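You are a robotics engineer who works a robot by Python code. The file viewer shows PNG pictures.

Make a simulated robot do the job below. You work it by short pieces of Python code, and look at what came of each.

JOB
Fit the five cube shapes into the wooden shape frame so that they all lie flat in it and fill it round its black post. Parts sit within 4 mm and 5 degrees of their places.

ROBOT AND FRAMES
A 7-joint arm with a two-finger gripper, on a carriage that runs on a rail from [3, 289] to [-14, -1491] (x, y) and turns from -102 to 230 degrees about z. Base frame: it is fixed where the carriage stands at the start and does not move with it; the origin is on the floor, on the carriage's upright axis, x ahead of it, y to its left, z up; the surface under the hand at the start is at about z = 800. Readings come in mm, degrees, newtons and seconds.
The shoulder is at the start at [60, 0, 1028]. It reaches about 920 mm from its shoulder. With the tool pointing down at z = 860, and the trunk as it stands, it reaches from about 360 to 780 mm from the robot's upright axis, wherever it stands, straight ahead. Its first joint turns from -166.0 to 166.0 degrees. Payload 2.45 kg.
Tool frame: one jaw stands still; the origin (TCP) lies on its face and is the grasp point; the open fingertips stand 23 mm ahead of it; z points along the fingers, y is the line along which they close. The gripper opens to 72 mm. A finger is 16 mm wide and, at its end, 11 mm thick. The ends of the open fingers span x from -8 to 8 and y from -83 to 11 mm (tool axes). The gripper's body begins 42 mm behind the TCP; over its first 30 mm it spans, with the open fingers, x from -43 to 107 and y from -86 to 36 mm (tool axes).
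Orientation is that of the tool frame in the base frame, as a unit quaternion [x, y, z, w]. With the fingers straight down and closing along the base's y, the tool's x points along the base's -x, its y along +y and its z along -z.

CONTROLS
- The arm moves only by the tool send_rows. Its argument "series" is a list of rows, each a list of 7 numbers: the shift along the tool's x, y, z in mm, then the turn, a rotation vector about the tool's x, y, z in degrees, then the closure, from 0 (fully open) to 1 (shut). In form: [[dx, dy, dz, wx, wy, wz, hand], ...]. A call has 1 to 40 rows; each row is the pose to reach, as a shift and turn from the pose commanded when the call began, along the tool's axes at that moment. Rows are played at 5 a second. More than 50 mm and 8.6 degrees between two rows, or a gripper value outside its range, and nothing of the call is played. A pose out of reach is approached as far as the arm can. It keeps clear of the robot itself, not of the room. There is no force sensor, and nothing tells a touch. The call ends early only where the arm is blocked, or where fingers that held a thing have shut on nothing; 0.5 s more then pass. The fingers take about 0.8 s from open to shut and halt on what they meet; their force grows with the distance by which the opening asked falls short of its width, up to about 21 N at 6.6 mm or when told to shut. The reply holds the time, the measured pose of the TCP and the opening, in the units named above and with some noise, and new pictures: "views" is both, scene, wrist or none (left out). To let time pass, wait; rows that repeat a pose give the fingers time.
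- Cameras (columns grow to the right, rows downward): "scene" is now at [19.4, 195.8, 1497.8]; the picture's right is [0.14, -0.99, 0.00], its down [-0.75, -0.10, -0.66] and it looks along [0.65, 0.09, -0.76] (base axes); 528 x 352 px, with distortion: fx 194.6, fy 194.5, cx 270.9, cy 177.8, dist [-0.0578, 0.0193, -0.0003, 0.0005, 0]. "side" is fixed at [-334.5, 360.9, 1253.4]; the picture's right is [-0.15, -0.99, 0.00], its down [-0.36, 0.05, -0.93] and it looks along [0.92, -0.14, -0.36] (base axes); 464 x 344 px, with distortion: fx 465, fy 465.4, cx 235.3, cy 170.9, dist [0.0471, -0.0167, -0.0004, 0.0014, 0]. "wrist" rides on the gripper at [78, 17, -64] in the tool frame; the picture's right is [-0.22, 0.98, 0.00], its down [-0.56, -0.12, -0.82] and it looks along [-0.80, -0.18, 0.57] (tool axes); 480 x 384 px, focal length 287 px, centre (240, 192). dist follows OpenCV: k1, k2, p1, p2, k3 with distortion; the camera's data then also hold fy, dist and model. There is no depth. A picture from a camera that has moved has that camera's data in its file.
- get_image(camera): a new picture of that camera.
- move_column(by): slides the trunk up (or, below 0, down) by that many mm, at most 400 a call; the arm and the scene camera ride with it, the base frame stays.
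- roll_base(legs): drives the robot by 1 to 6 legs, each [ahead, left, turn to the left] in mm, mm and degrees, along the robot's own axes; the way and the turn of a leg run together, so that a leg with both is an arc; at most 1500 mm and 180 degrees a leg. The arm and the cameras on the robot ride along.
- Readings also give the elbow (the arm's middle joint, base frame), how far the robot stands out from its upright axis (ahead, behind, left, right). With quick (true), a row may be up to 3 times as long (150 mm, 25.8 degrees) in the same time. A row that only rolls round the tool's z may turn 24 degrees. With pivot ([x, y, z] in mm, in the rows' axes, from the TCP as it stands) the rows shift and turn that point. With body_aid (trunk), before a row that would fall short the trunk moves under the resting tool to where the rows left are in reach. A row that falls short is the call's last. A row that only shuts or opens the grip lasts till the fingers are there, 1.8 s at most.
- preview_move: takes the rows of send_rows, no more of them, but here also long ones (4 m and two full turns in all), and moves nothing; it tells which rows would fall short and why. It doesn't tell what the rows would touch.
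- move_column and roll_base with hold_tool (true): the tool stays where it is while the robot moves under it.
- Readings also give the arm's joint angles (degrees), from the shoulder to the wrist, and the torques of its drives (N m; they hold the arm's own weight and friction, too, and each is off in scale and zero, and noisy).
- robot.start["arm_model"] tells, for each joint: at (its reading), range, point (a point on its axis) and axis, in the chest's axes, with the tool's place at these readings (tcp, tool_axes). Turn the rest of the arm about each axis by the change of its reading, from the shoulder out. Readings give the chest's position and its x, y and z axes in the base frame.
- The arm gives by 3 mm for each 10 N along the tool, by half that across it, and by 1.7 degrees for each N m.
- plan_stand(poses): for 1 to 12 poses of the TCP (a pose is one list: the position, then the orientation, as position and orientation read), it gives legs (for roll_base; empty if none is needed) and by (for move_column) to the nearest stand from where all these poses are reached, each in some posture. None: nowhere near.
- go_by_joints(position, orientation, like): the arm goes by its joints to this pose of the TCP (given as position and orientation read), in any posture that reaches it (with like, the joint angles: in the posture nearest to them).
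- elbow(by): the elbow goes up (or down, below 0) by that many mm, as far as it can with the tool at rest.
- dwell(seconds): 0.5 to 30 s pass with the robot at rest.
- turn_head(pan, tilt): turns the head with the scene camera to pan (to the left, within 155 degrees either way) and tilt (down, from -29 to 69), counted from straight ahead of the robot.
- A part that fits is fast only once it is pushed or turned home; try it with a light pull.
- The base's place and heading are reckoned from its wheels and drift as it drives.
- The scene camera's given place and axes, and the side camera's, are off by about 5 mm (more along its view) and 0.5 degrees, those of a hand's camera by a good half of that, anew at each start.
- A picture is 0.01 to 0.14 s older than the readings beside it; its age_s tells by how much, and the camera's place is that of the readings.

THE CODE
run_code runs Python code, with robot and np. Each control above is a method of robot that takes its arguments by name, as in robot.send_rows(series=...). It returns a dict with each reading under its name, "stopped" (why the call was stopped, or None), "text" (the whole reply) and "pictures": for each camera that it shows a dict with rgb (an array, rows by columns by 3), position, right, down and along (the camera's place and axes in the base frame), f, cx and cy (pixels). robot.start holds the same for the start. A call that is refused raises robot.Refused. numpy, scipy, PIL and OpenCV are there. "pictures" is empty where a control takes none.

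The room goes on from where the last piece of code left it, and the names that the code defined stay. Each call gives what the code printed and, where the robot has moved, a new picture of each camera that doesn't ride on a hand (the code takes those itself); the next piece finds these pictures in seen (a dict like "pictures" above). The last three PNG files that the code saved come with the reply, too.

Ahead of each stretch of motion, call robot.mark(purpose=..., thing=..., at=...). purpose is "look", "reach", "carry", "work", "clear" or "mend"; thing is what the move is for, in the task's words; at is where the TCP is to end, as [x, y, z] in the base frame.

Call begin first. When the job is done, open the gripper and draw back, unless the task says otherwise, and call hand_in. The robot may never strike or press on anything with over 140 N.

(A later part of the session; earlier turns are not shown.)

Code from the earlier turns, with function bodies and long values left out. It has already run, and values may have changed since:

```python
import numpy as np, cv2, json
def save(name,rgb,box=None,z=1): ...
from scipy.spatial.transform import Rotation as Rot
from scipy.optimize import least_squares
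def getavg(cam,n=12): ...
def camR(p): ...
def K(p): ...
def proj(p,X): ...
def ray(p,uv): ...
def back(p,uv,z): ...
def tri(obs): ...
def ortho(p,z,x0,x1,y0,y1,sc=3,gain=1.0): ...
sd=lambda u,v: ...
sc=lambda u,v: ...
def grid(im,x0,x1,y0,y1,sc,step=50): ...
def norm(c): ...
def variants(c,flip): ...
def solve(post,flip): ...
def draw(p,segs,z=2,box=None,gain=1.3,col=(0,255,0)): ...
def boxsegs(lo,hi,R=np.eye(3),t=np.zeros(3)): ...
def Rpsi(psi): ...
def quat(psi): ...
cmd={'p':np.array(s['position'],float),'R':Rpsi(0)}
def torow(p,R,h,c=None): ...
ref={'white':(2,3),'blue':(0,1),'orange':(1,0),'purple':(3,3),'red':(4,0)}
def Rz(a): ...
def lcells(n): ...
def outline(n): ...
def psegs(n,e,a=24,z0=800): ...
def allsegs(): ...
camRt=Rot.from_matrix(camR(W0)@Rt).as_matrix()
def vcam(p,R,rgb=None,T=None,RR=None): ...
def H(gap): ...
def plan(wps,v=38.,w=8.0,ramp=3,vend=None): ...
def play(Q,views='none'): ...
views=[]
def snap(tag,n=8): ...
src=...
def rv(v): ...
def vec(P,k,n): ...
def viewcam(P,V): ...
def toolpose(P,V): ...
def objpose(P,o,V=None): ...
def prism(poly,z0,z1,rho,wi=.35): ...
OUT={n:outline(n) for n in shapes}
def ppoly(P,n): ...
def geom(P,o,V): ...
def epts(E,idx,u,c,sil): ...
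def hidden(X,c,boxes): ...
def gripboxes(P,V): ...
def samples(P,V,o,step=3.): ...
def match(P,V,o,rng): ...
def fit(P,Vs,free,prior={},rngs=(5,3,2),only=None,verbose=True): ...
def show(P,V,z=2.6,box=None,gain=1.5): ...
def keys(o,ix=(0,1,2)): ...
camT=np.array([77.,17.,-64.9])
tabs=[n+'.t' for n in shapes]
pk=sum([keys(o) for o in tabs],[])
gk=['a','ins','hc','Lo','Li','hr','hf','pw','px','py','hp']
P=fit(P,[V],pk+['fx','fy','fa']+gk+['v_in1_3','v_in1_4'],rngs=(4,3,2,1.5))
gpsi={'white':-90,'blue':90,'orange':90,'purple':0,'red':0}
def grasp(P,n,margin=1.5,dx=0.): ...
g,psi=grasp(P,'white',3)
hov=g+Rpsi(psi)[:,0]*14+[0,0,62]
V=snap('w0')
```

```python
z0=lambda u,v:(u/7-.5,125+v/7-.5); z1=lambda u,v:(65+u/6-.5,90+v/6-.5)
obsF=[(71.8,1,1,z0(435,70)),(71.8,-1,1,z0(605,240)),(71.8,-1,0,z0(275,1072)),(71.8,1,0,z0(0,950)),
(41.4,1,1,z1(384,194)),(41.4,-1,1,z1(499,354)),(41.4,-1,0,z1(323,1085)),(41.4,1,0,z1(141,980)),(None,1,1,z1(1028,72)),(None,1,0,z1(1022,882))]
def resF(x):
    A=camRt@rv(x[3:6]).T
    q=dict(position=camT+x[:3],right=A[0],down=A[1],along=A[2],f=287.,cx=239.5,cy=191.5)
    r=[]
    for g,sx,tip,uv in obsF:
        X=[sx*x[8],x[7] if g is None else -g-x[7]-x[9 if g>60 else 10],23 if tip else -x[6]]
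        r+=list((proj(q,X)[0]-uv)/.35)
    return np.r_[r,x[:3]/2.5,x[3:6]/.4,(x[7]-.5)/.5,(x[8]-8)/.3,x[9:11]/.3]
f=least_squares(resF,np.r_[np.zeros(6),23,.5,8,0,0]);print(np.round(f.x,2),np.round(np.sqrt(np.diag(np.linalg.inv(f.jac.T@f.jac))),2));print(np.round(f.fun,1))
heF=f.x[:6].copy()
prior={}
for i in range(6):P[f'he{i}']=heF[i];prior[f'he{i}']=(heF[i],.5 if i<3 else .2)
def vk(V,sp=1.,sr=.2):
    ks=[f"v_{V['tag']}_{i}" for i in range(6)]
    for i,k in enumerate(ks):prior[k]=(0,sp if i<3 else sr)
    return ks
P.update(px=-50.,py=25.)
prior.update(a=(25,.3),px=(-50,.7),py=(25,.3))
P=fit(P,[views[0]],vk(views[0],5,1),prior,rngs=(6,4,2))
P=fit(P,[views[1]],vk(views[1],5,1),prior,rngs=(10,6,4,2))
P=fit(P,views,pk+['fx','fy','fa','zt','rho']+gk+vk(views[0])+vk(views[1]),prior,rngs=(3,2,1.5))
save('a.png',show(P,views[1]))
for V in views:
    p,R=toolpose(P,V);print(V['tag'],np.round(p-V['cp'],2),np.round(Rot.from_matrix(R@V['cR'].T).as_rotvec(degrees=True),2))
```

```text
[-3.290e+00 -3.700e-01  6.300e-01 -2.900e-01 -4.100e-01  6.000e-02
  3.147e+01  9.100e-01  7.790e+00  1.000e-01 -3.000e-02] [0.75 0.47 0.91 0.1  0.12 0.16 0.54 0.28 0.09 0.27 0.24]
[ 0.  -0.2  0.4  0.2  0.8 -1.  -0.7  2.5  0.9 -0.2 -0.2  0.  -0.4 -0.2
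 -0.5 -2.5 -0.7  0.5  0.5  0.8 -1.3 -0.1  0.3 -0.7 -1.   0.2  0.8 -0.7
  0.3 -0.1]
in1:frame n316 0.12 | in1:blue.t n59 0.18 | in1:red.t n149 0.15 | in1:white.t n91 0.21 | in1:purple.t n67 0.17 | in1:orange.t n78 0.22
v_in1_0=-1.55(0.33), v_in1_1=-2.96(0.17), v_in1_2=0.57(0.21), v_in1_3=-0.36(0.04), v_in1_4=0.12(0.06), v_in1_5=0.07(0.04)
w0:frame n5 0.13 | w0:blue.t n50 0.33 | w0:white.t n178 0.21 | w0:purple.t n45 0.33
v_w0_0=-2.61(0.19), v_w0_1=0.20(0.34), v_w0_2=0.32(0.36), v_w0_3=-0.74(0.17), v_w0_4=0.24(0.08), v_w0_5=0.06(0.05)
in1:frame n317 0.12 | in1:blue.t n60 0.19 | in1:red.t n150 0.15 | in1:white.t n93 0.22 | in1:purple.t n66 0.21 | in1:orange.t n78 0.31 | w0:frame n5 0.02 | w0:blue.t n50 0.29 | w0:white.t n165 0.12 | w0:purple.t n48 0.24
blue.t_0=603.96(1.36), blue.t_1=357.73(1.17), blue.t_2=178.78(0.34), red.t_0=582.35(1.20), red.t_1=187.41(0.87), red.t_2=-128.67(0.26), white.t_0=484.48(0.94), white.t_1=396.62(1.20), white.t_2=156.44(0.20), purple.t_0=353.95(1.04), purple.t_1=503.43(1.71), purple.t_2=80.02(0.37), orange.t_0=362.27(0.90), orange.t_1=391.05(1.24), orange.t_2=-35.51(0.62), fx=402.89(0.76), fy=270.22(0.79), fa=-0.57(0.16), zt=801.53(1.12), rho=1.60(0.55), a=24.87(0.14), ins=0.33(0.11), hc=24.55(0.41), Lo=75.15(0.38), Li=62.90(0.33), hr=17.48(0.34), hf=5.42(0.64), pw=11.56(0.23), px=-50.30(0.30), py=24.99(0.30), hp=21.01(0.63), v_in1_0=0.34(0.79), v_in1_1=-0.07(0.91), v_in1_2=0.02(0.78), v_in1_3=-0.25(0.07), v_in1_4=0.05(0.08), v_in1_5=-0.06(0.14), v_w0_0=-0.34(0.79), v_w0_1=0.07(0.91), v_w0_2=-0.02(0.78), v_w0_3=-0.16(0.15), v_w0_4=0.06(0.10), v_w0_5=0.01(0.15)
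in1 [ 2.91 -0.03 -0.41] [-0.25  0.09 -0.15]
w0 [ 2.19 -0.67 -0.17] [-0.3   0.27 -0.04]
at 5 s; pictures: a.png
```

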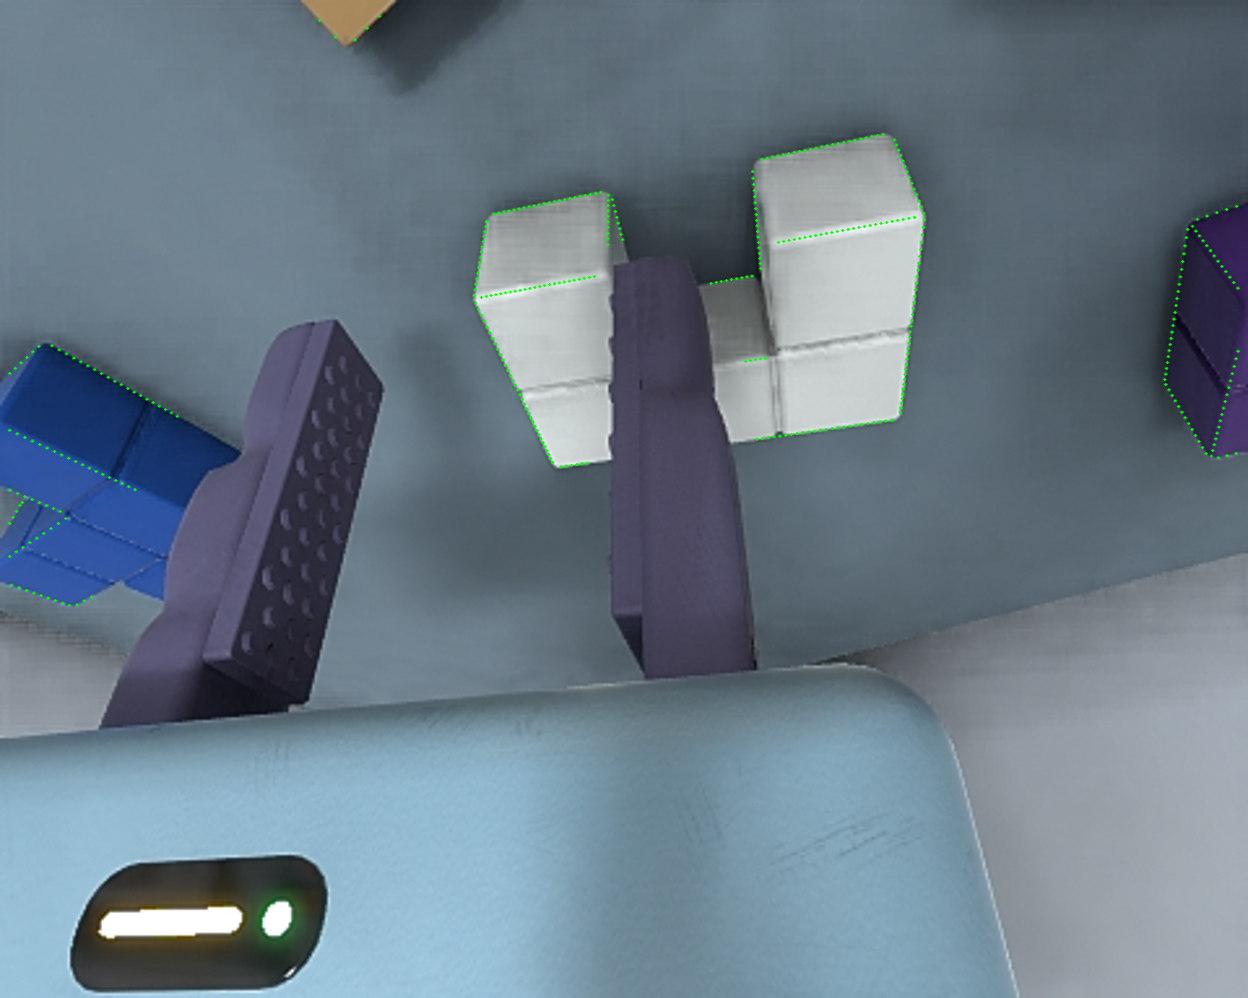

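```python
def psi_of(R): return np.degrees(np.arctan2(-R[0,1],R[1,1]))
def wrap(a): return (a+180)%360-180
def offs(P,V):
    p,R=toolpose(P,V);return p-V['cp'],wrap(psi_of(R)-psi_of(V['cR']))
def pick(n,V,tip,margin=1.5,dx=0.,hand=None):
    dp,da=offs(P,V);g,psi=grasp(P,n,margin,dx);psi=cmd['psi']+wrap(psi-da-cmd['psi'])
    g=g+[0,0,tip+23]-dp;up=g.copy();up[2]=P['zt']+P['hc']+23+5-dp[2];up+=Rpsi(psi)[:,1]*1.0
    h=cmd['h'] if hand is None else hand
    Q=plan([(up,psi,h),(g,psi,h)],v=10,ramp=2);print(np.round(Q,1))
    return play(Q)
r=pick('white',views[1],7,1.5,-1)
V=snap('w1');V['objs']=['frame']+tabs
P=fit(P,[V],vk(V,3,.3),prior,rngs=(6,4,2))
def rel(P,V,o):
    p,R=toolpose(P,V);U=R@np.diag([-1.,1,-1]);Ro,t=objpose(P,o,V);Rr=U.T@Ro;tt=U.T@(t-p)
    a=np.degrees(np.arctan2(Rr[1,0],Rr[0,0]));w=Rot.from_matrix(Rr@Rz(a).T).as_rotvec(degrees=True)
    return np.array([tt[0],tt[1],a,tt[2],w[0],w[1]])
print(np.round(rel(P,V,'white.t'),2),offs(P,V))
save('a.png',show(P,V))
```

```text
[[4.646e+02 3.931e+02 8.613e+02 6.660e+01 4.000e-01]
 [4.676e+02 4.003e+02 8.587e+02 6.650e+01 4.000e-01]
 [4.696e+02 4.040e+02 8.523e+02 6.650e+01 4.000e-01]
 [4.701e+02 4.039e+02 8.441e+02 6.650e+01 4.000e-01]
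 [4.703e+02 4.038e+02 8.358e+02 6.650e+01 4.000e-01]
 [4.703e+02 4.036e+02 8.317e+02 6.650e+01 4.000e-01]]
t 6.3 rows 6 stopped None cmd [470.3 403.6 831.7] 66.48 err [ 0.7 -1.2  1.7] rot err [-0.28  0.22  0.1 ] gap 41.4
  joints [-49.0, 52.8, -7.3, 88.9, -2.7, 45.6, -41.1] tq [1.59, -25.13, -1.44, -6.26, -0.03, -0.19, 0.07] chest [0.1, 1.1, 1029.4]
cam in tool [ 75.73  17.06 -63.51] [-0.12 -0.28  0.14]
w1:blue.t n26 0.17 | w1:white.t n228 0.17
v_w1_0=0.81(0.18), v_w1_1=0.08(0.25), v_w1_2=1.17(0.26), v_w1_3=-0.32(0.16), v_w1_4=0.02(0.07), v_w1_5=0.11(0.09)
[ -1.35 -14.02  89.9  -31.62  -0.1   -0.37] (array([ 1.97635276e+00, -1.59055603e-04,  1.46027700e+00]), np.float64(0.0662566167830505))
at 6 s; pictures: scene, side, a.png
```

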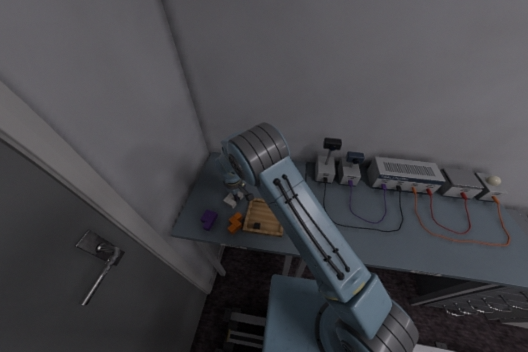

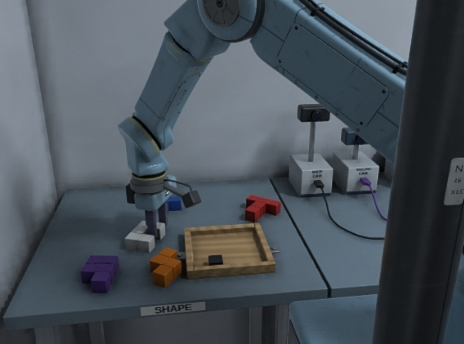

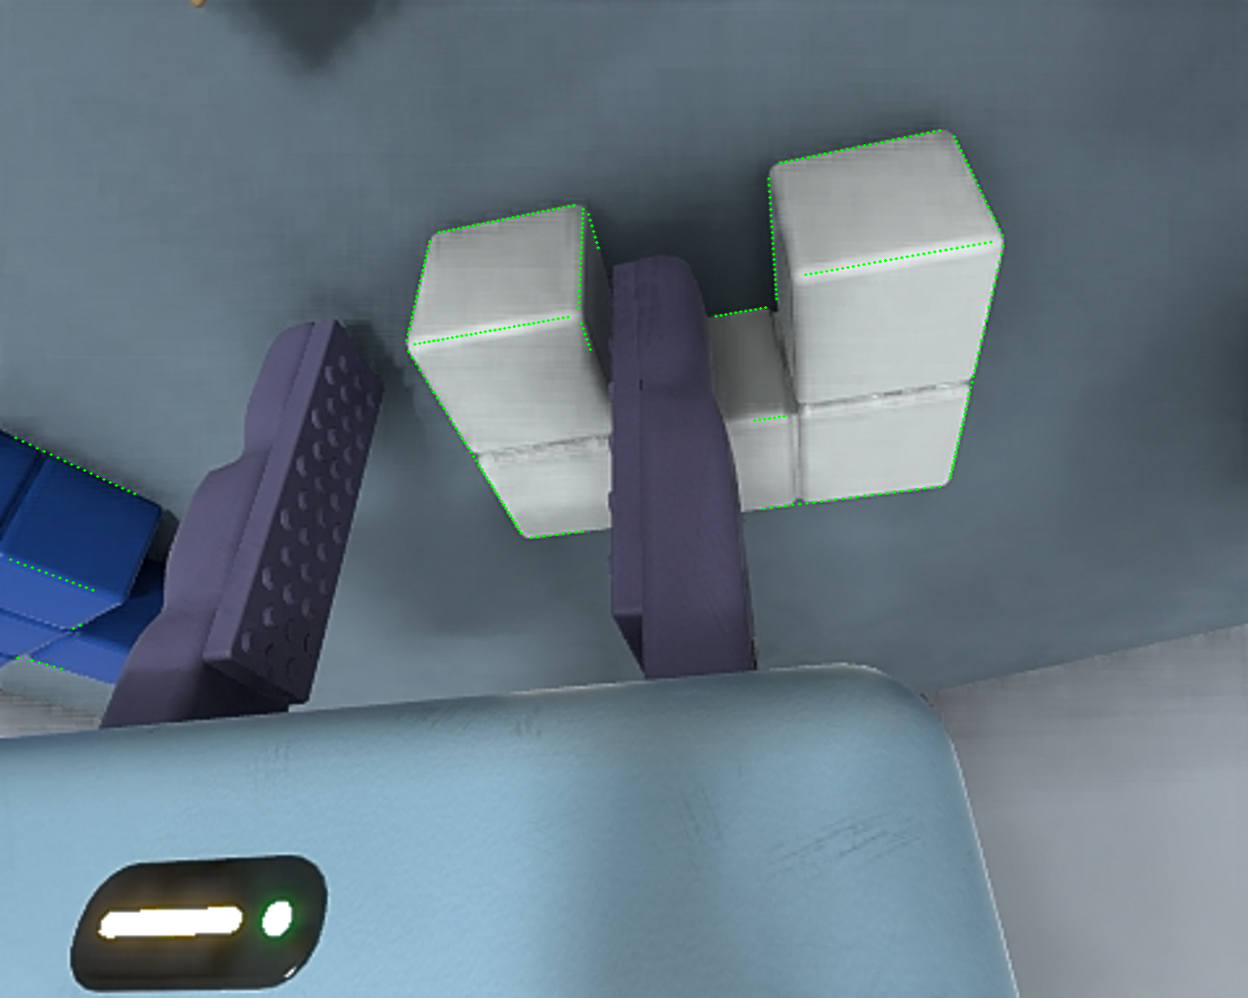

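```python
def grip(h): return play(np.array([[*cmd['p'],cmd['psi'],h]]))
def heldfit(n,tag,others):
    global P
    V=snap(tag);V['objs']=others+[n+'.h']
    e=rel(P,views[-2],n+'.t');e[1]=-12
    for i in range(6):P[f'{n}.h_{i}']=e[i]
    P=fit(P,[V],keys(n+'.h',range(6)),{f'{n}.h_4':(0,2),f'{n}.h_5':(0,2)},rngs=(6,4,2,1.5),only=[n+'.h'])
    return V
def target(P,n,bias=(0,0),dyaw=0.):
    """true TCP place and hand yaw that put the held piece on the frame's floor"""
    e=vec(P,n+'.h_',6);r,c=ref[n]
    t=Rz(P['fa'])@[(2-r)*P['a']+bias[0],(2-c)*P['a']+bias[1],0]+[P['fx'],P['fy'],P['zt']+P['hf']]
    psi=wrap(P['fa']+dyaw-e[2])
    return t-Rz(psi)@[e[0],e[1],e[3]],psi
r=grip(1.)
rest=['frame','blue.t','red.t','purple.t','orange.t']
V=heldfit('white','w2',rest);save('a.png',show(P,V))
if 19<r['finger_gap']<26:
    g,psi=target(P,'white');print(g,psi)
    robot.mark(purpose='carry',thing='white cube shape',at=[float(x) for x in g])
    p0=cmd['p'].copy();a0=cmd['psi'];g=g-[2,0,0]
    Q=plan([(p0+[0,0,32],a0,1),((p0+g)/2+[0,0,50],(a0+psi)/2,1),(g+[0,0,22],psi,1)],v=25,ramp=2)
    r=play(Q)
    V=snap('w3');V['objs']=rest+['white.h'];save('b.png',show(P,V))
```

```text
t 7.1 rows 1 stopped None cmd [470.3 403.6 831.7] 66.48 err [ 0.8 -1.2  1.9] rot err [-0.28  0.22  0.1 ] gap 23.6
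  joints [-49.0, 52.8, -7.3, 88.9, -2.7, 45.5, -41.1] tq [1.41, -25.18, -1.14, -6.24, 0.02, -0.15, 0.07] chest [-0.0, 1.1, 1029.4]
cam in tool [ 75.82  17.02 -63.41] [-0.11 -0.32  0.16]
w2:white.h n223 0.13
white.h_0=-1.26(0.10), white.h_1=-11.63(0.04), white.h_2=89.32(0.14), white.h_3=-31.64(0.13), white.h_4=-0.31(0.20), white.h_5=-0.48(0.21)
[414.27432866 244.11706447 838.59618439] -89.88898475635392
t 12.0 rows 22 stopped None cmd [412.3 244.1 860.6] -89.89 err [ 2.3 -0.2  0.7] rot err [ 0.08 -0.24  0.29] gap 23.6
  joints [-68.8, 46.9, -46.3, 121.5, 47.7, 44.0, 58.8] tq [1.3, -19.1, -5.31, -4.07, -0.03, 0.19, 0.08] chest [-0.0, 1.1, 1029.2]
cam in tool [ 78.46  18.53 -64.01] [-0.01 -0.15  0.18]
at 12 s; pictures: scene, side, a.png, b.png
```

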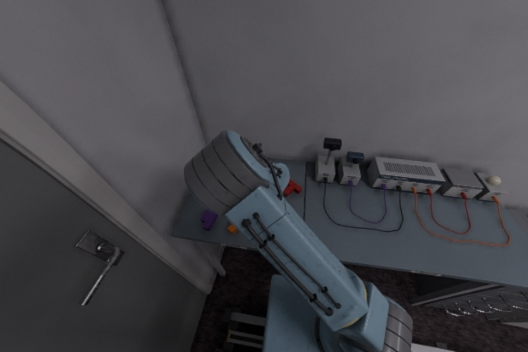

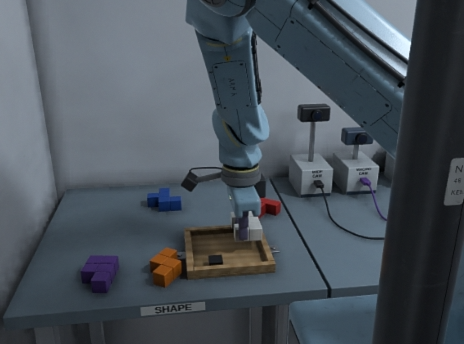

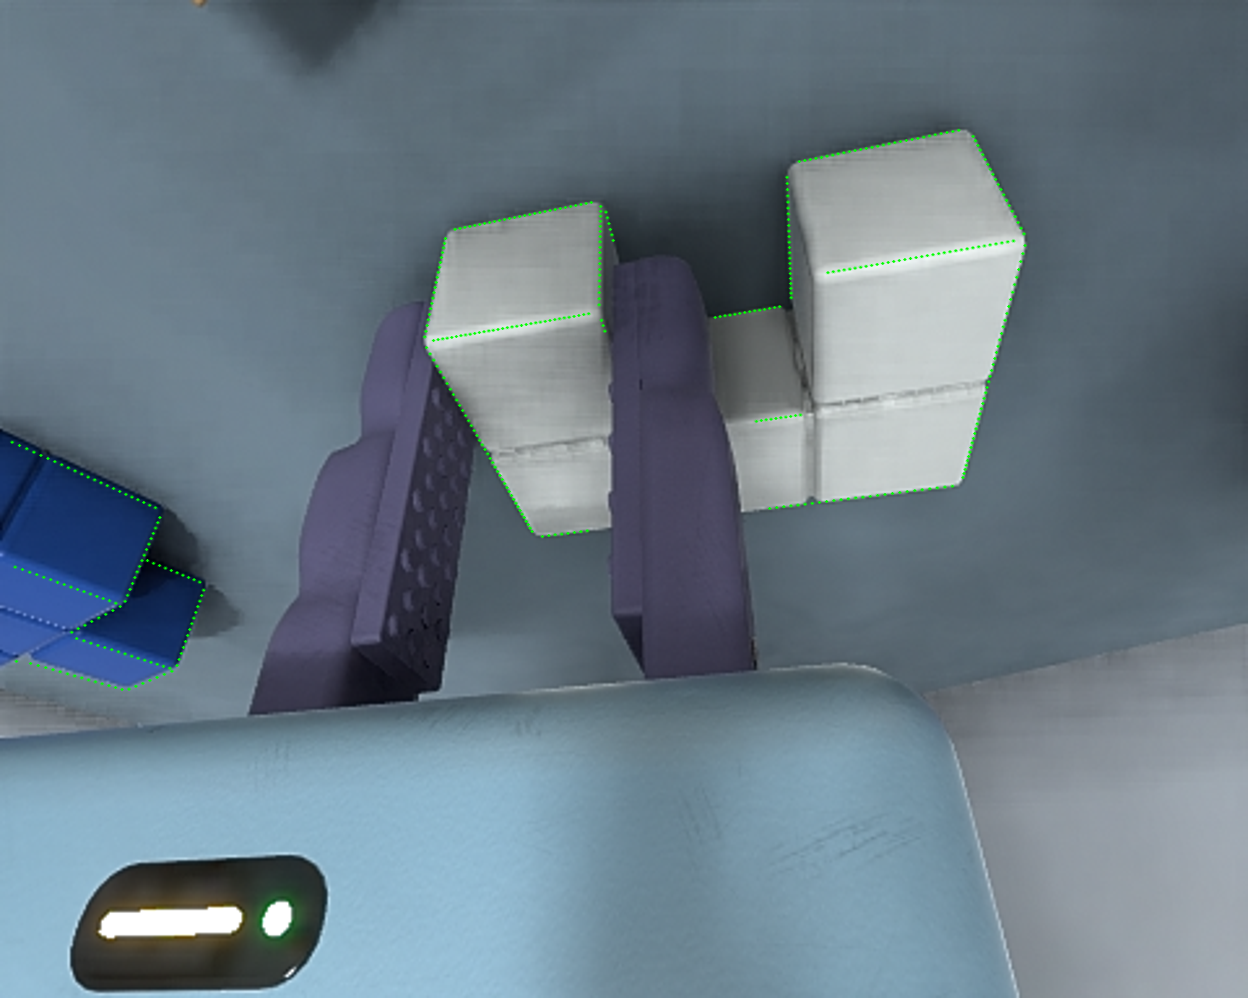

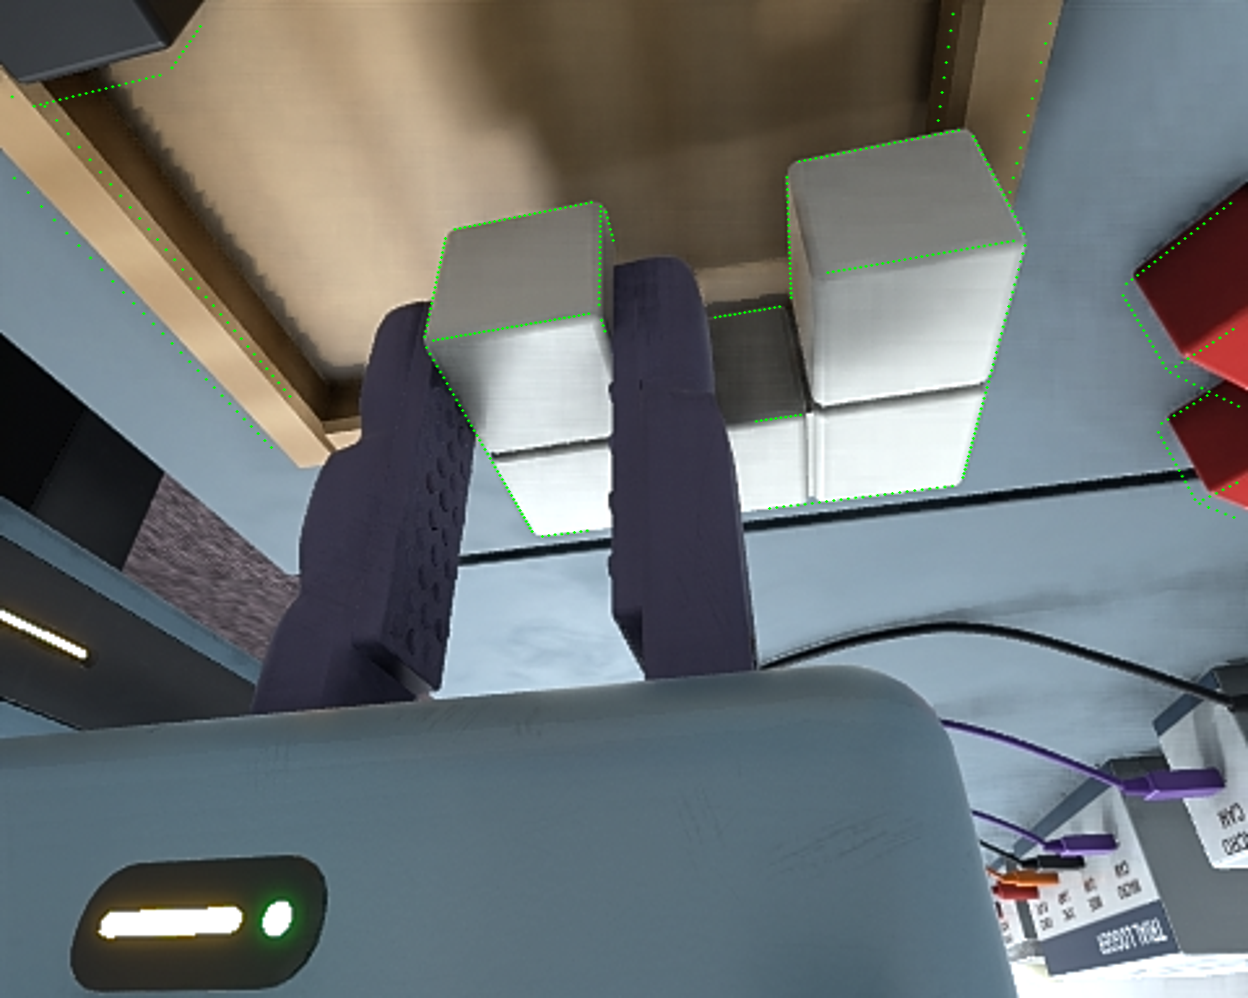

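```python
print(r['text'])
def initview(V,pts,z=2.6,sr=.3):
    global P
    ks=[f"v_{V['tag']}_{i}" for i in range(6)]
    def f(x):
        q=viewcam({**P,**dict(zip(ks,x))},V)
        return np.r_[np.concatenate([proj(q,X)[0]-(np.array(uv)/z-.5) for X,uv in pts]),x[:3]/5,x[3:]/sr]
    o=least_squares(f,np.zeros(6));P.update(zip(ks,o.x));print(np.round(o.x,2),np.round(o.fun,1))
def F(x,y,z): return Rz(P['fa'])@[x,y,z]+[P['fx'],P['fy'],P['zt']]
Lo=P['Lo']
initview(V,[(F(-Lo,-Lo,P['hr']),(302,467)),(F(P['px']-P['pw'],P['py']-P['pw'],P['hp']),(20,83)),(F(P['px']+P['pw'],P['py']-P['pw'],P['hp']),(168,46))])
P=fit(P,[V],vk(V,5,.5),prior,rngs=(4,3,2),only=['frame','red.t'])
save('a.png',show(P,V));save('b.png',draw(V,[],6,(0,0,200,190),2));save('c.png',draw(V,[],6,(260,0,480,140),2))
```

```text
time_s: 12.0
position: [414.6, 243.9, 861.3]
orientation: [0.705, 0.71, 0.002, 0.001]
finger_gap: 23.6
joint angles: [-68.8, 46.9, -46.3, 121.5, 47.7, 44.0, 58.8]
joint torques: [1.3, -19.1, -5.31, -4.07, -0.03, 0.19, 0.08]
elbow: [199.2, 283.6, 1284.7]
joints allow a turn about the tool's z of: [190.0, -340.0]
trunk travel left (down, up): [-511.0, 79.0]
robot x, y, heading: [-1.0, 0.8, 0.0]
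stands out: [475.0, 228.0, 500.0, 1702.0]
chest position: [-0.0, 1.1, 1029.2]
chest axes: [[1.0, 0.0, 0.0], [0.0, 1.0, 0.0], [0.0, 0.0, 1.0]]
head pan, tilt: [8.0, 49.1]
[-1.31 -2.83  1.38  0.    0.05 -0.12] [-0.5 -0.3 -0.5  0.4  0.7 -0.2 -0.3 -0.6  0.3  0.   0.2 -0.4]
w3:frame n98 0.06 | w3:red.t n52 0.18
v_w3_0=-1.81(0.30), v_w3_1=-3.20(0.26), v_w3_2=1.44(0.24), v_w3_3=0.38(0.15), v_w3_4=-0.24(0.10), v_w3_5=-0.18(0.05)
at 12 s; pictures: a.png, b.png, c.png
```

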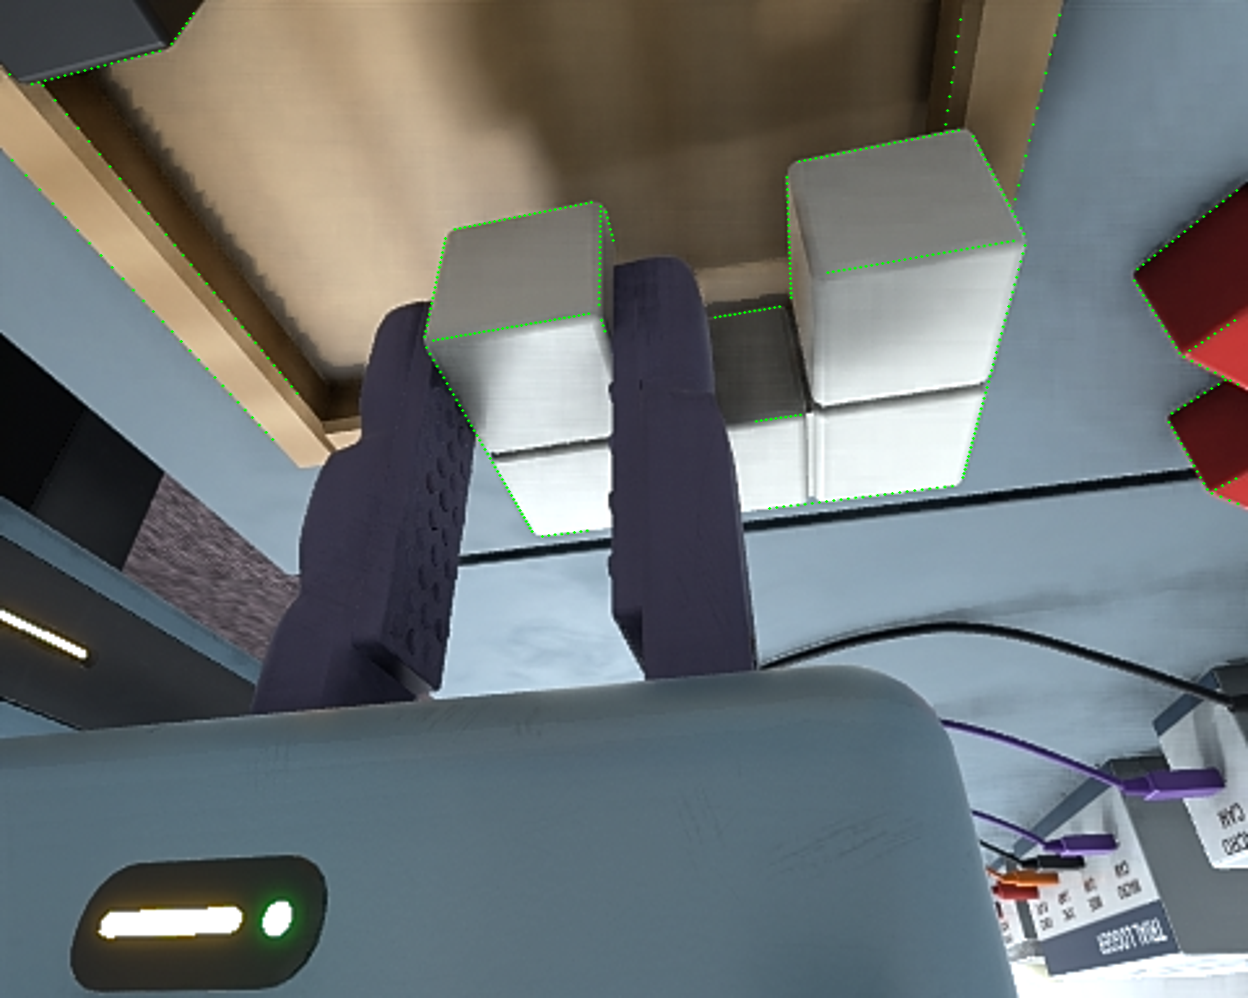

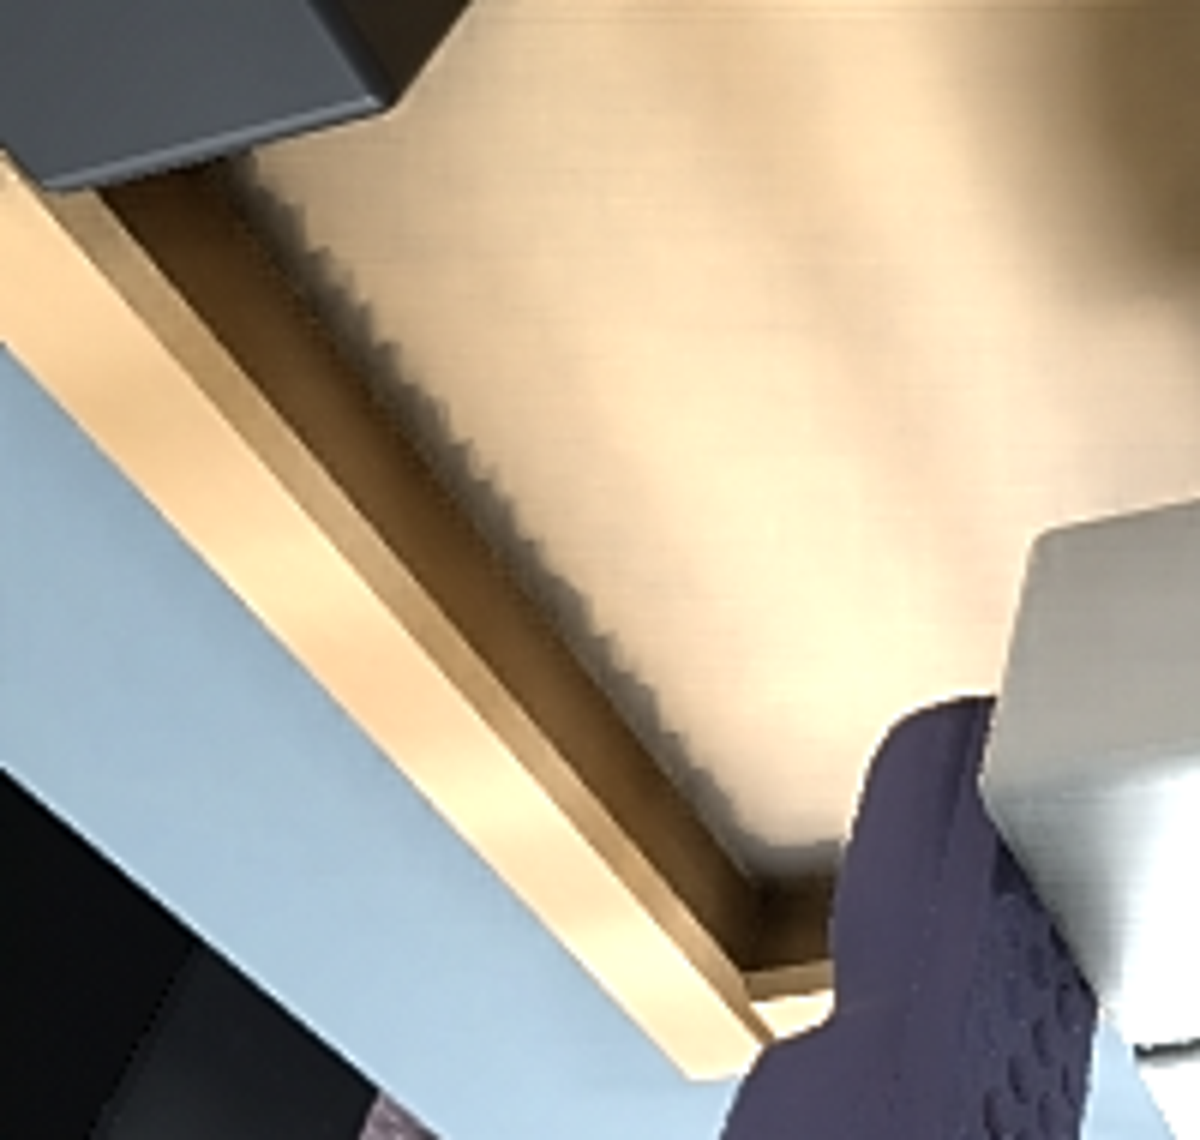

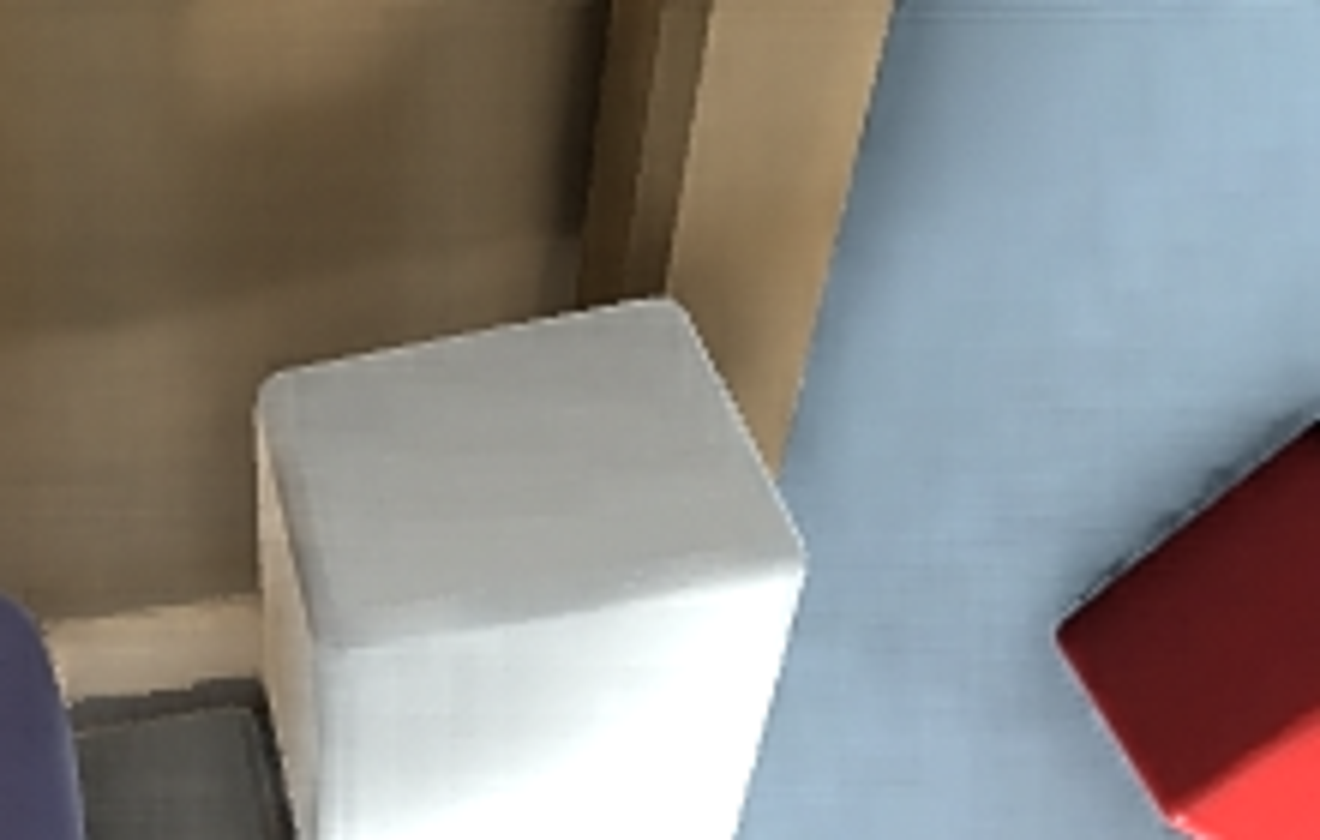

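```python
src=src.replace("m,EZ,0,0])","m,EZ,0,.5])").replace("[((-10,-1,-45),(10,13.5,24.5)),((-11,-1,-45),(11,17,4)),((-10,-g-15,-45),(10,-g+.5,24.5)),((-11,-g-19,-45),(11,-g+.5,4))]","[((-9,-.5,-45),(9,13,24)),((-9,-.5,-45),(9,15,4)),((-9,-g-12,-45),(8.5,-g,24)),((-9,-g-14.5,-45),(9,-g,3)),((-9,-g-18,-45),(9,-g,-20))]")
exec(src);open('fitlib.py','w').write(src)
for i in range(6):prior[f'he{i}']=(heF[i],1. if i<3 else .2)
prior.update(rf=(.8,.4),rp=(.8,.4),rho=(1.2,.4),ch=(2,.5),cz=(2,.5),a=(25,.1))
hek=[f'he{i}' for i in range(6)];gk2=gk+['rho','rf','rp','ch','cz']
P=fit(P,[views[3]],vk(views[3]),prior,only=['blue.t'])
P=fit(P,views,pk+['fx','fy','fa','zt']+gk2+hek+keys('white.h',range(6))+sum([vk(v,1.,.15) for v in views],[]),prior,rngs=(3,2,1.5))
def inframe(P,V,o):
    n=o.split('.')[0];R,t=objpose(P,o,V);r_,c_=ref[n]
    d=Rz(P['fa']).T@(t-[P['fx'],P['fy'],P['zt']+P['hf']])-[(2-r_)*P['a'],(2-c_)*P['a'],0]
    Rr=Rz(P['fa']).T@R;w=Rot.from_matrix(Rr).as_rotvec(degrees=True)
    C=np.c_[ppoly(P,n),np.zeros(len(OUT[n]))]@Rr.T+d+[(2-r_)*P['a'],(2-c_)*P['a'],0]
    m=np.r_[np.mean(lcells(n),0)*P['a'],0];dc=d+Rr@m-m
    print(o,'ref off',np.round(d,2),'centre off',np.round(dc,2),'rot',np.round(w,2),'x range',np.round([C[:,0].min(),C[:,0].max()],2),'y range',np.round([C[:,1].min(),C[:,1].max()],2),'z',np.round([C[:,2].min(),C[:,2].max()],2),'Li',round(P['Li'],2))
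    return d,w
inframe(P,V,'white.h')
for v in views:print(v['tag'],offs(P,v))
save('a.png',show(P,V))
```

```text
w2:blue.t n81 0.23
v_w2_0=1.12(0.64), v_w2_1=0.08(0.54), v_w2_2=0.60(0.66), v_w2_3=-0.05(0.17), v_w2_4=-0.02(0.15), v_w2_5=0.06(0.15)
in1:frame n450 0.10 | in1:blue.t n68 0.20 | in1:red.t n150 0.16 | in1:white.t n93 0.21 | in1:purple.t n68 0.27 | in1:orange.t n79 0.36 | w0:frame n5 0.06 | w0:blue.t n58 0.20 | w0:white.t n173 0.10 | w0:purple.t n47 0.24 | w1:blue.t n43 0.16 | w1:white.t n232 0.13 | w2:blue.t n81 0.17 | w2:white.h n229 0.14 | w3:frame n149 0.05 | w3:red.t n51 0.17 | w3:white.h n209 0.21
blue.t_0=605.18(0.86), blue.t_1=358.94(0.84), blue.t_2=178.71(0.28), red.t_0=583.73(0.82), red.t_1=188.21(0.81), red.t_2=-128.70(0.22), white.t_0=485.29(0.68), white.t_1=398.31(0.70), white.t_2=156.37(0.20), purple.t_0=354.23(0.89), purple.t_1=505.76(0.98), purple.t_2=79.91(0.40), orange.t_0=362.60(0.71), orange.t_1=392.80(0.79), orange.t_2=-35.64(0.64), fx=403.36(0.58), fy=271.33(0.58), fa=-0.57(0.18), zt=800.09(1.18), a=24.94(0.08), ins=0.33(0.05), hc=24.63(0.18), Lo=75.39(0.26), Li=63.24(0.24), hr=17.76(0.28), hf=6.11(0.50), pw=11.79(0.17), px=-50.31(0.24), py=24.92(0.24), hp=21.33(0.42), rho=1.39(0.25), rf=0.67(0.33), rp=0.77(0.38), ch=1.93(0.16), cz=2.22(0.22), he0=-4.61(0.52), he1=-0.78(0.52), he2=0.62(1.00), he3=-0.29(0.08), he4=-0.17(0.09), he5=0.08(0.17), white.h_0=0.04(0.57), white.h_1=-12.15(0.55), white.h_2=89.33(0.20), white.h_3=-32.44(1.05), white.h_4=-0.32(0.16), white.h_5=-0.22(0.19), v_in1_0=0.11(0.77), v_in1_1=-0.59(0.76), v_in1_2=-0.13(0.58), v_in1_3=-0.08(0.09), v_in1_4=0.02(0.09), v_in1_5=-0.04(0.09), v_w0_0=-0.60(0.56), v_w0_1=0.53(0.57), v_w0_2=-0.63(0.52), v_w0_3=-0.02(0.12), v_w0_4=0.05(0.09), v_w0_5=-0.02(0.09), v_w1_0=0.49(0.58), v_w1_1=0.34(0.57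), v_w1_2=0.15(0.52), v_w1_3=-0.04(0.12), v_w1_4=-0.04(0.09), v_w1_5=0.07(0.10), v_w2_0=0.35(0.74), v_w2_1=0.34(0.67), v_w2_2=0.28(0.69), v_w2_3=0.00(0.14), v_w2_4=-0.00(0.13), v_w2_5=0.05(0.13), v_w3_0=-0.35(0.90), v_w3_1=-0.62(0.90), v_w3_2=0.32(0.50), v_w3_3=-0.01(0.12), v_w3_4=-0.02(0.11), v_w3_5=-0.06(0.10)
white.h ref off [ 0.4  -1.86 22.26] centre off [ 0.41 -1.84 22.32] rot [-0.3   0.04  0.06] x range [-11.76  62.46] y range [-63.9 -14.6] z [22.15 22.46] Li 63.24
in1 (array([ 2.69087103, -0.34873258, -0.35467571]), np.float64(-0.13052475524193596))
w0 (array([ 1.97647574, -0.08479095, -0.62504826]), np.float64(-0.06702350787764999))
w1 (array([1.75033767, 0.55821033, 0.7784432 ]), np.float64(0.034169977116278005))
w2 (array([1.74304997, 0.50709484, 1.08856165]), np.float64(-0.009030410641486242))
w3 (array([3.20790851, 0.52714274, 0.349378  ]), np.float64(0.050298247423768316))
at 12 s; pictures: a.png
```

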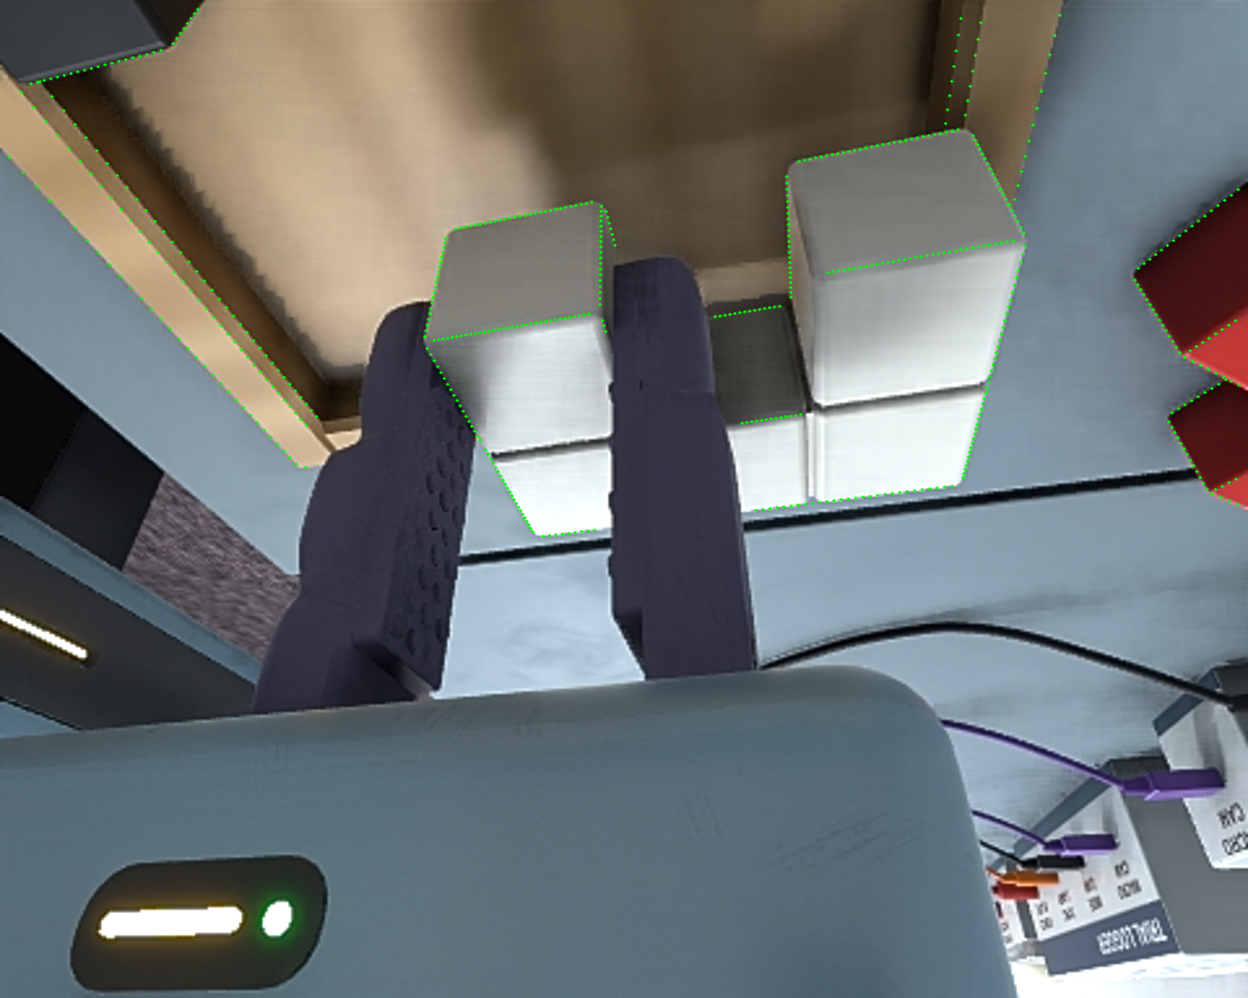

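```python
def lower(V,o,bias,zleft,dyaw=0.,v=7.,first=None):
    d,w=inframe(P,V,o);da=dyaw-w[2]
    p,_=toolpose(P,V);_,t=objpose(P,o,V)
    mv=Rz(P['fa'])@(np.r_[bias,zleft]-d)-(Rz(da)@(t-p)-(t-p))
    g=cmd['p']+mv;psi=cmd['psi']+da;print('move',np.round(mv,2),round(da,2))
    if abs(mv[2])>6:
        mid=g.copy();mid[2]=cmd['p'][2]+(mv[2]*.3 if first is None else -first)
        return play(plan([(mid,psi,cmd['h']),(g,psi,cmd['h'])],v=v,ramp=2))
    return play(plan([(g,psi,cmd['h'])],v=v/2,ramp=1))
def look(tag,objs,held=None,extra=[],rngs=(4,3,2,1.5)):
    global P
    prev=views[-1];V=snap(tag);V['objs']=objs+([held] if held else [])
    for i in range(6):P[f'v_{tag}_{i}']=P.get(f"v_{prev['tag']}_{i}",0.)
    pr=dict(prior)
    if held:
        for k in keys(held,range(6)):pr[k]=(P[k],.5)
    P=fit(P,[V],vk(V,1.5,.12)+(keys(held,range(6)) if held else [])+extra,pr,rngs=rngs)
    print('offs',offs(P,V))
    if held:inframe(P,V,held)
    return V
r=lower(V,'white.h',(.8,-.8),1.0)
V=look('w4',rest,'white.h');save('a.png',show(P,V))
```

```text
white.h ref off [ 0.4  -1.86 22.26] centre off [ 0.41 -1.84 22.32] rot [-0.3   0.04  0.06] x range [-11.76  62.46] y range [-63.9 -14.6] z [22.15 22.46] Li 63.24
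move [  0.41   1.05 -21.26] -0.06
t 13.2 rows 5 stopped None cmd [412.7 245.2 839.3] -89.95 err [ 1.6 -1.  -0. ] rot err [ 0.08 -0.08 -0.05] gap 23.6
  joints [-67.3, 49.1, -43.8, 121.4, 51.7, 41.9, 57.3] tq [1.63, -19.51, -5.09, -3.73, 0.12, 0.08, 0.07] chest [0.1, 1.1, 1029.2]
cam in tool [ 80.09  18.39 -65.66] [-0.13 -0.14  0.13]
w4:frame n182 0.08 | w4:red.t n26 0.07 | w4:white.h n229 0.15
v_w4_0=-0.49(0.22), v_w4_1=-0.82(0.15), v_w4_2=-0.25(0.17), v_w4_3=0.05(0.10), v_w4_4=-0.09(0.08), v_w4_5=-0.08(0.04), white.h_0=-0.04(0.10), white.h_1=-12.12(0.04), white.h_2=89.46(0.14), white.h_3=-32.42(0.12), white.h_4=-0.17(0.18), white.h_5=-0.33(0.20)
offs (array([2.487201  , 1.25321445, 0.54588548]), np.float64(-0.26103850836324227))
white.h ref off [0.11 0.11 1.2 ] centre off [0.07 0.03 1.35] rot [-0.35 -0.14 -0.18] x range [-12.14  62.18] y range [-62.11 -12.66] z [1.1  1.58] Li 63.24
at 13 s; pictures: scene, side, a.png
```

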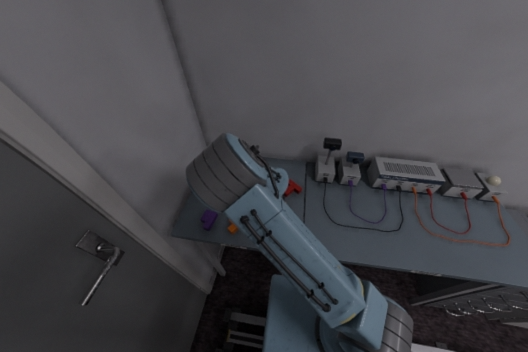

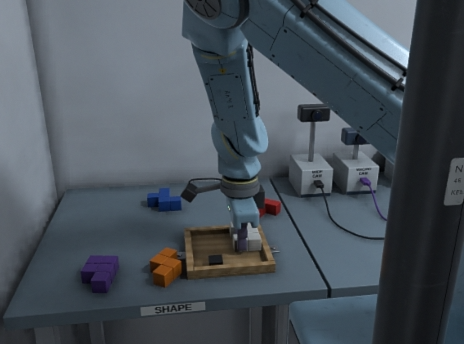

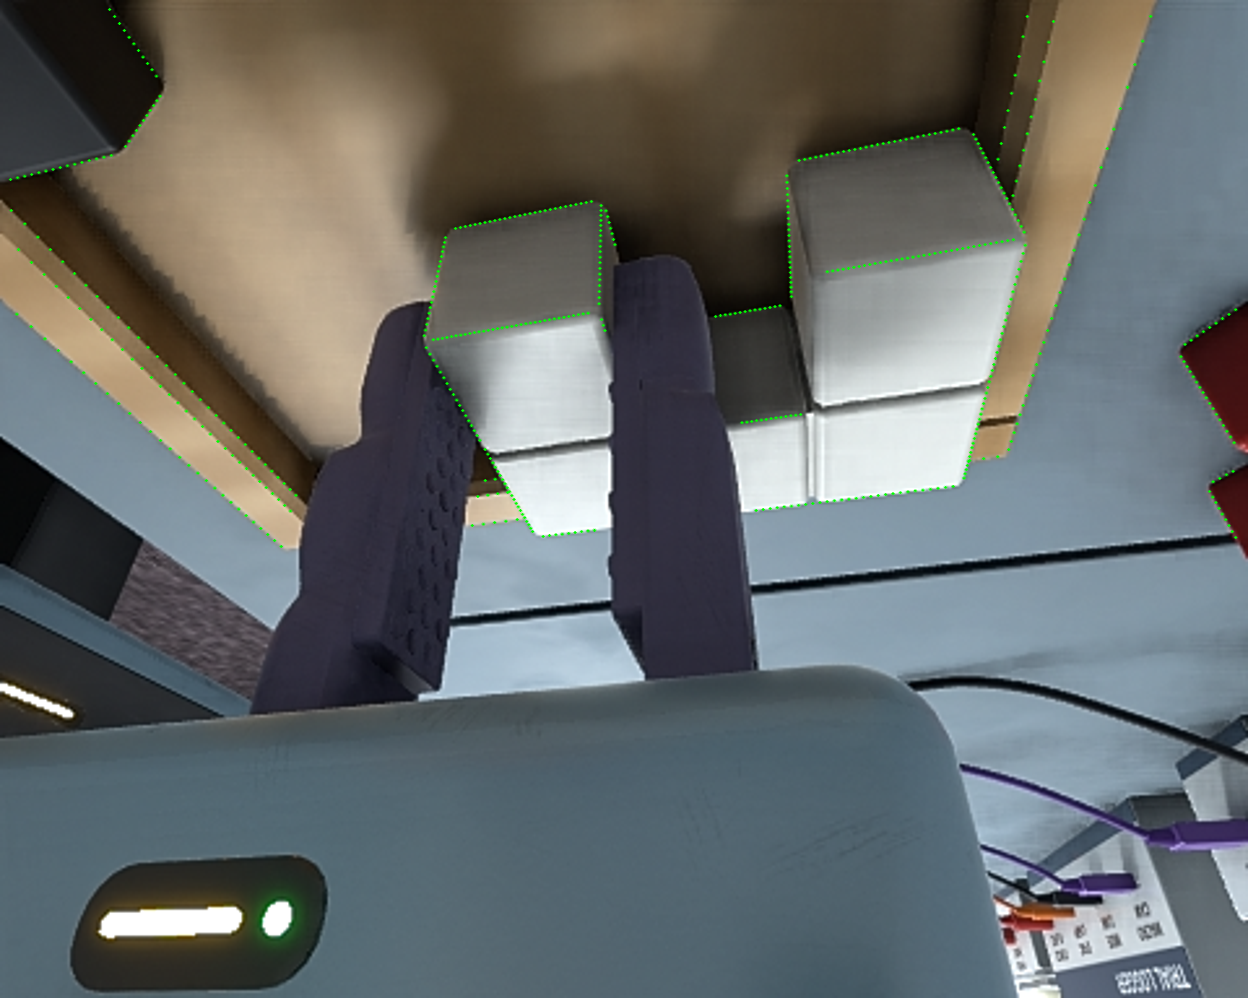

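```python
r=lower(V,'white.h',(1.2,-1.3),0.1)
V=look('w5',rest,'white.h');save('a.png',show(P,V))
```

```text
white.h ref off [0.11 0.11 1.2 ] centre off [0.07 0.03 1.35] rot [-0.35 -0.14 -0.18] x range [-12.14  62.18] y range [-62.11 -12.66] z [1.1  1.58] Li 63.24
move [ 1.07 -1.38 -1.1 ] 0.18
t 13.8 rows 1 stopped None cmd [413.8 243.8 838.2] -89.77 err [ 1.9  0.2 -0. ] rot err [0.16 0.   0.17] gap 23.6
  joints [-66.8, 49.1, -43.4, 121.4, 51.9, 41.8, 56.6] tq [2.88, -18.79, -6.05, -2.56, -0.2, -0.36, -0.04] chest [-0.1, 1.3, 1029.2]
cam in tool [ 78.66  17.16 -64.78] [-0.11 -0.08  0.09]
w5:frame n177 0.07 | w5:red.t n28 0.06 | w5:white.h n231 0.16
v_w5_0=0.06(0.22), v_w5_1=-0.02(0.15), v_w5_2=0.68(0.18), v_w5_3=-0.02(0.10), v_w5_4=-0.14(0.08), v_w5_5=-0.11(0.04), white.h_0=-0.03(0.10), white.h_1=-12.13(0.04), white.h_2=89.49(0.14), white.h_3=-32.44(0.12), white.h_4=-0.13(0.18), white.h_5=-0.35(0.20)
offs (array([2.15464745, 1.8103935 , 0.58256821]), np.float64(-0.03217009295906337))
white.h ref off [ 0.82 -0.76  0.13] centre off [ 0.89 -0.65  0.26] rot [-0.29 -0.12  0.26] x range [-11.38  63.01] y range [-62.85 -13.29] z [0.04 0.45] Li 63.24
at 14 s; pictures: scene, side, a.png
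```

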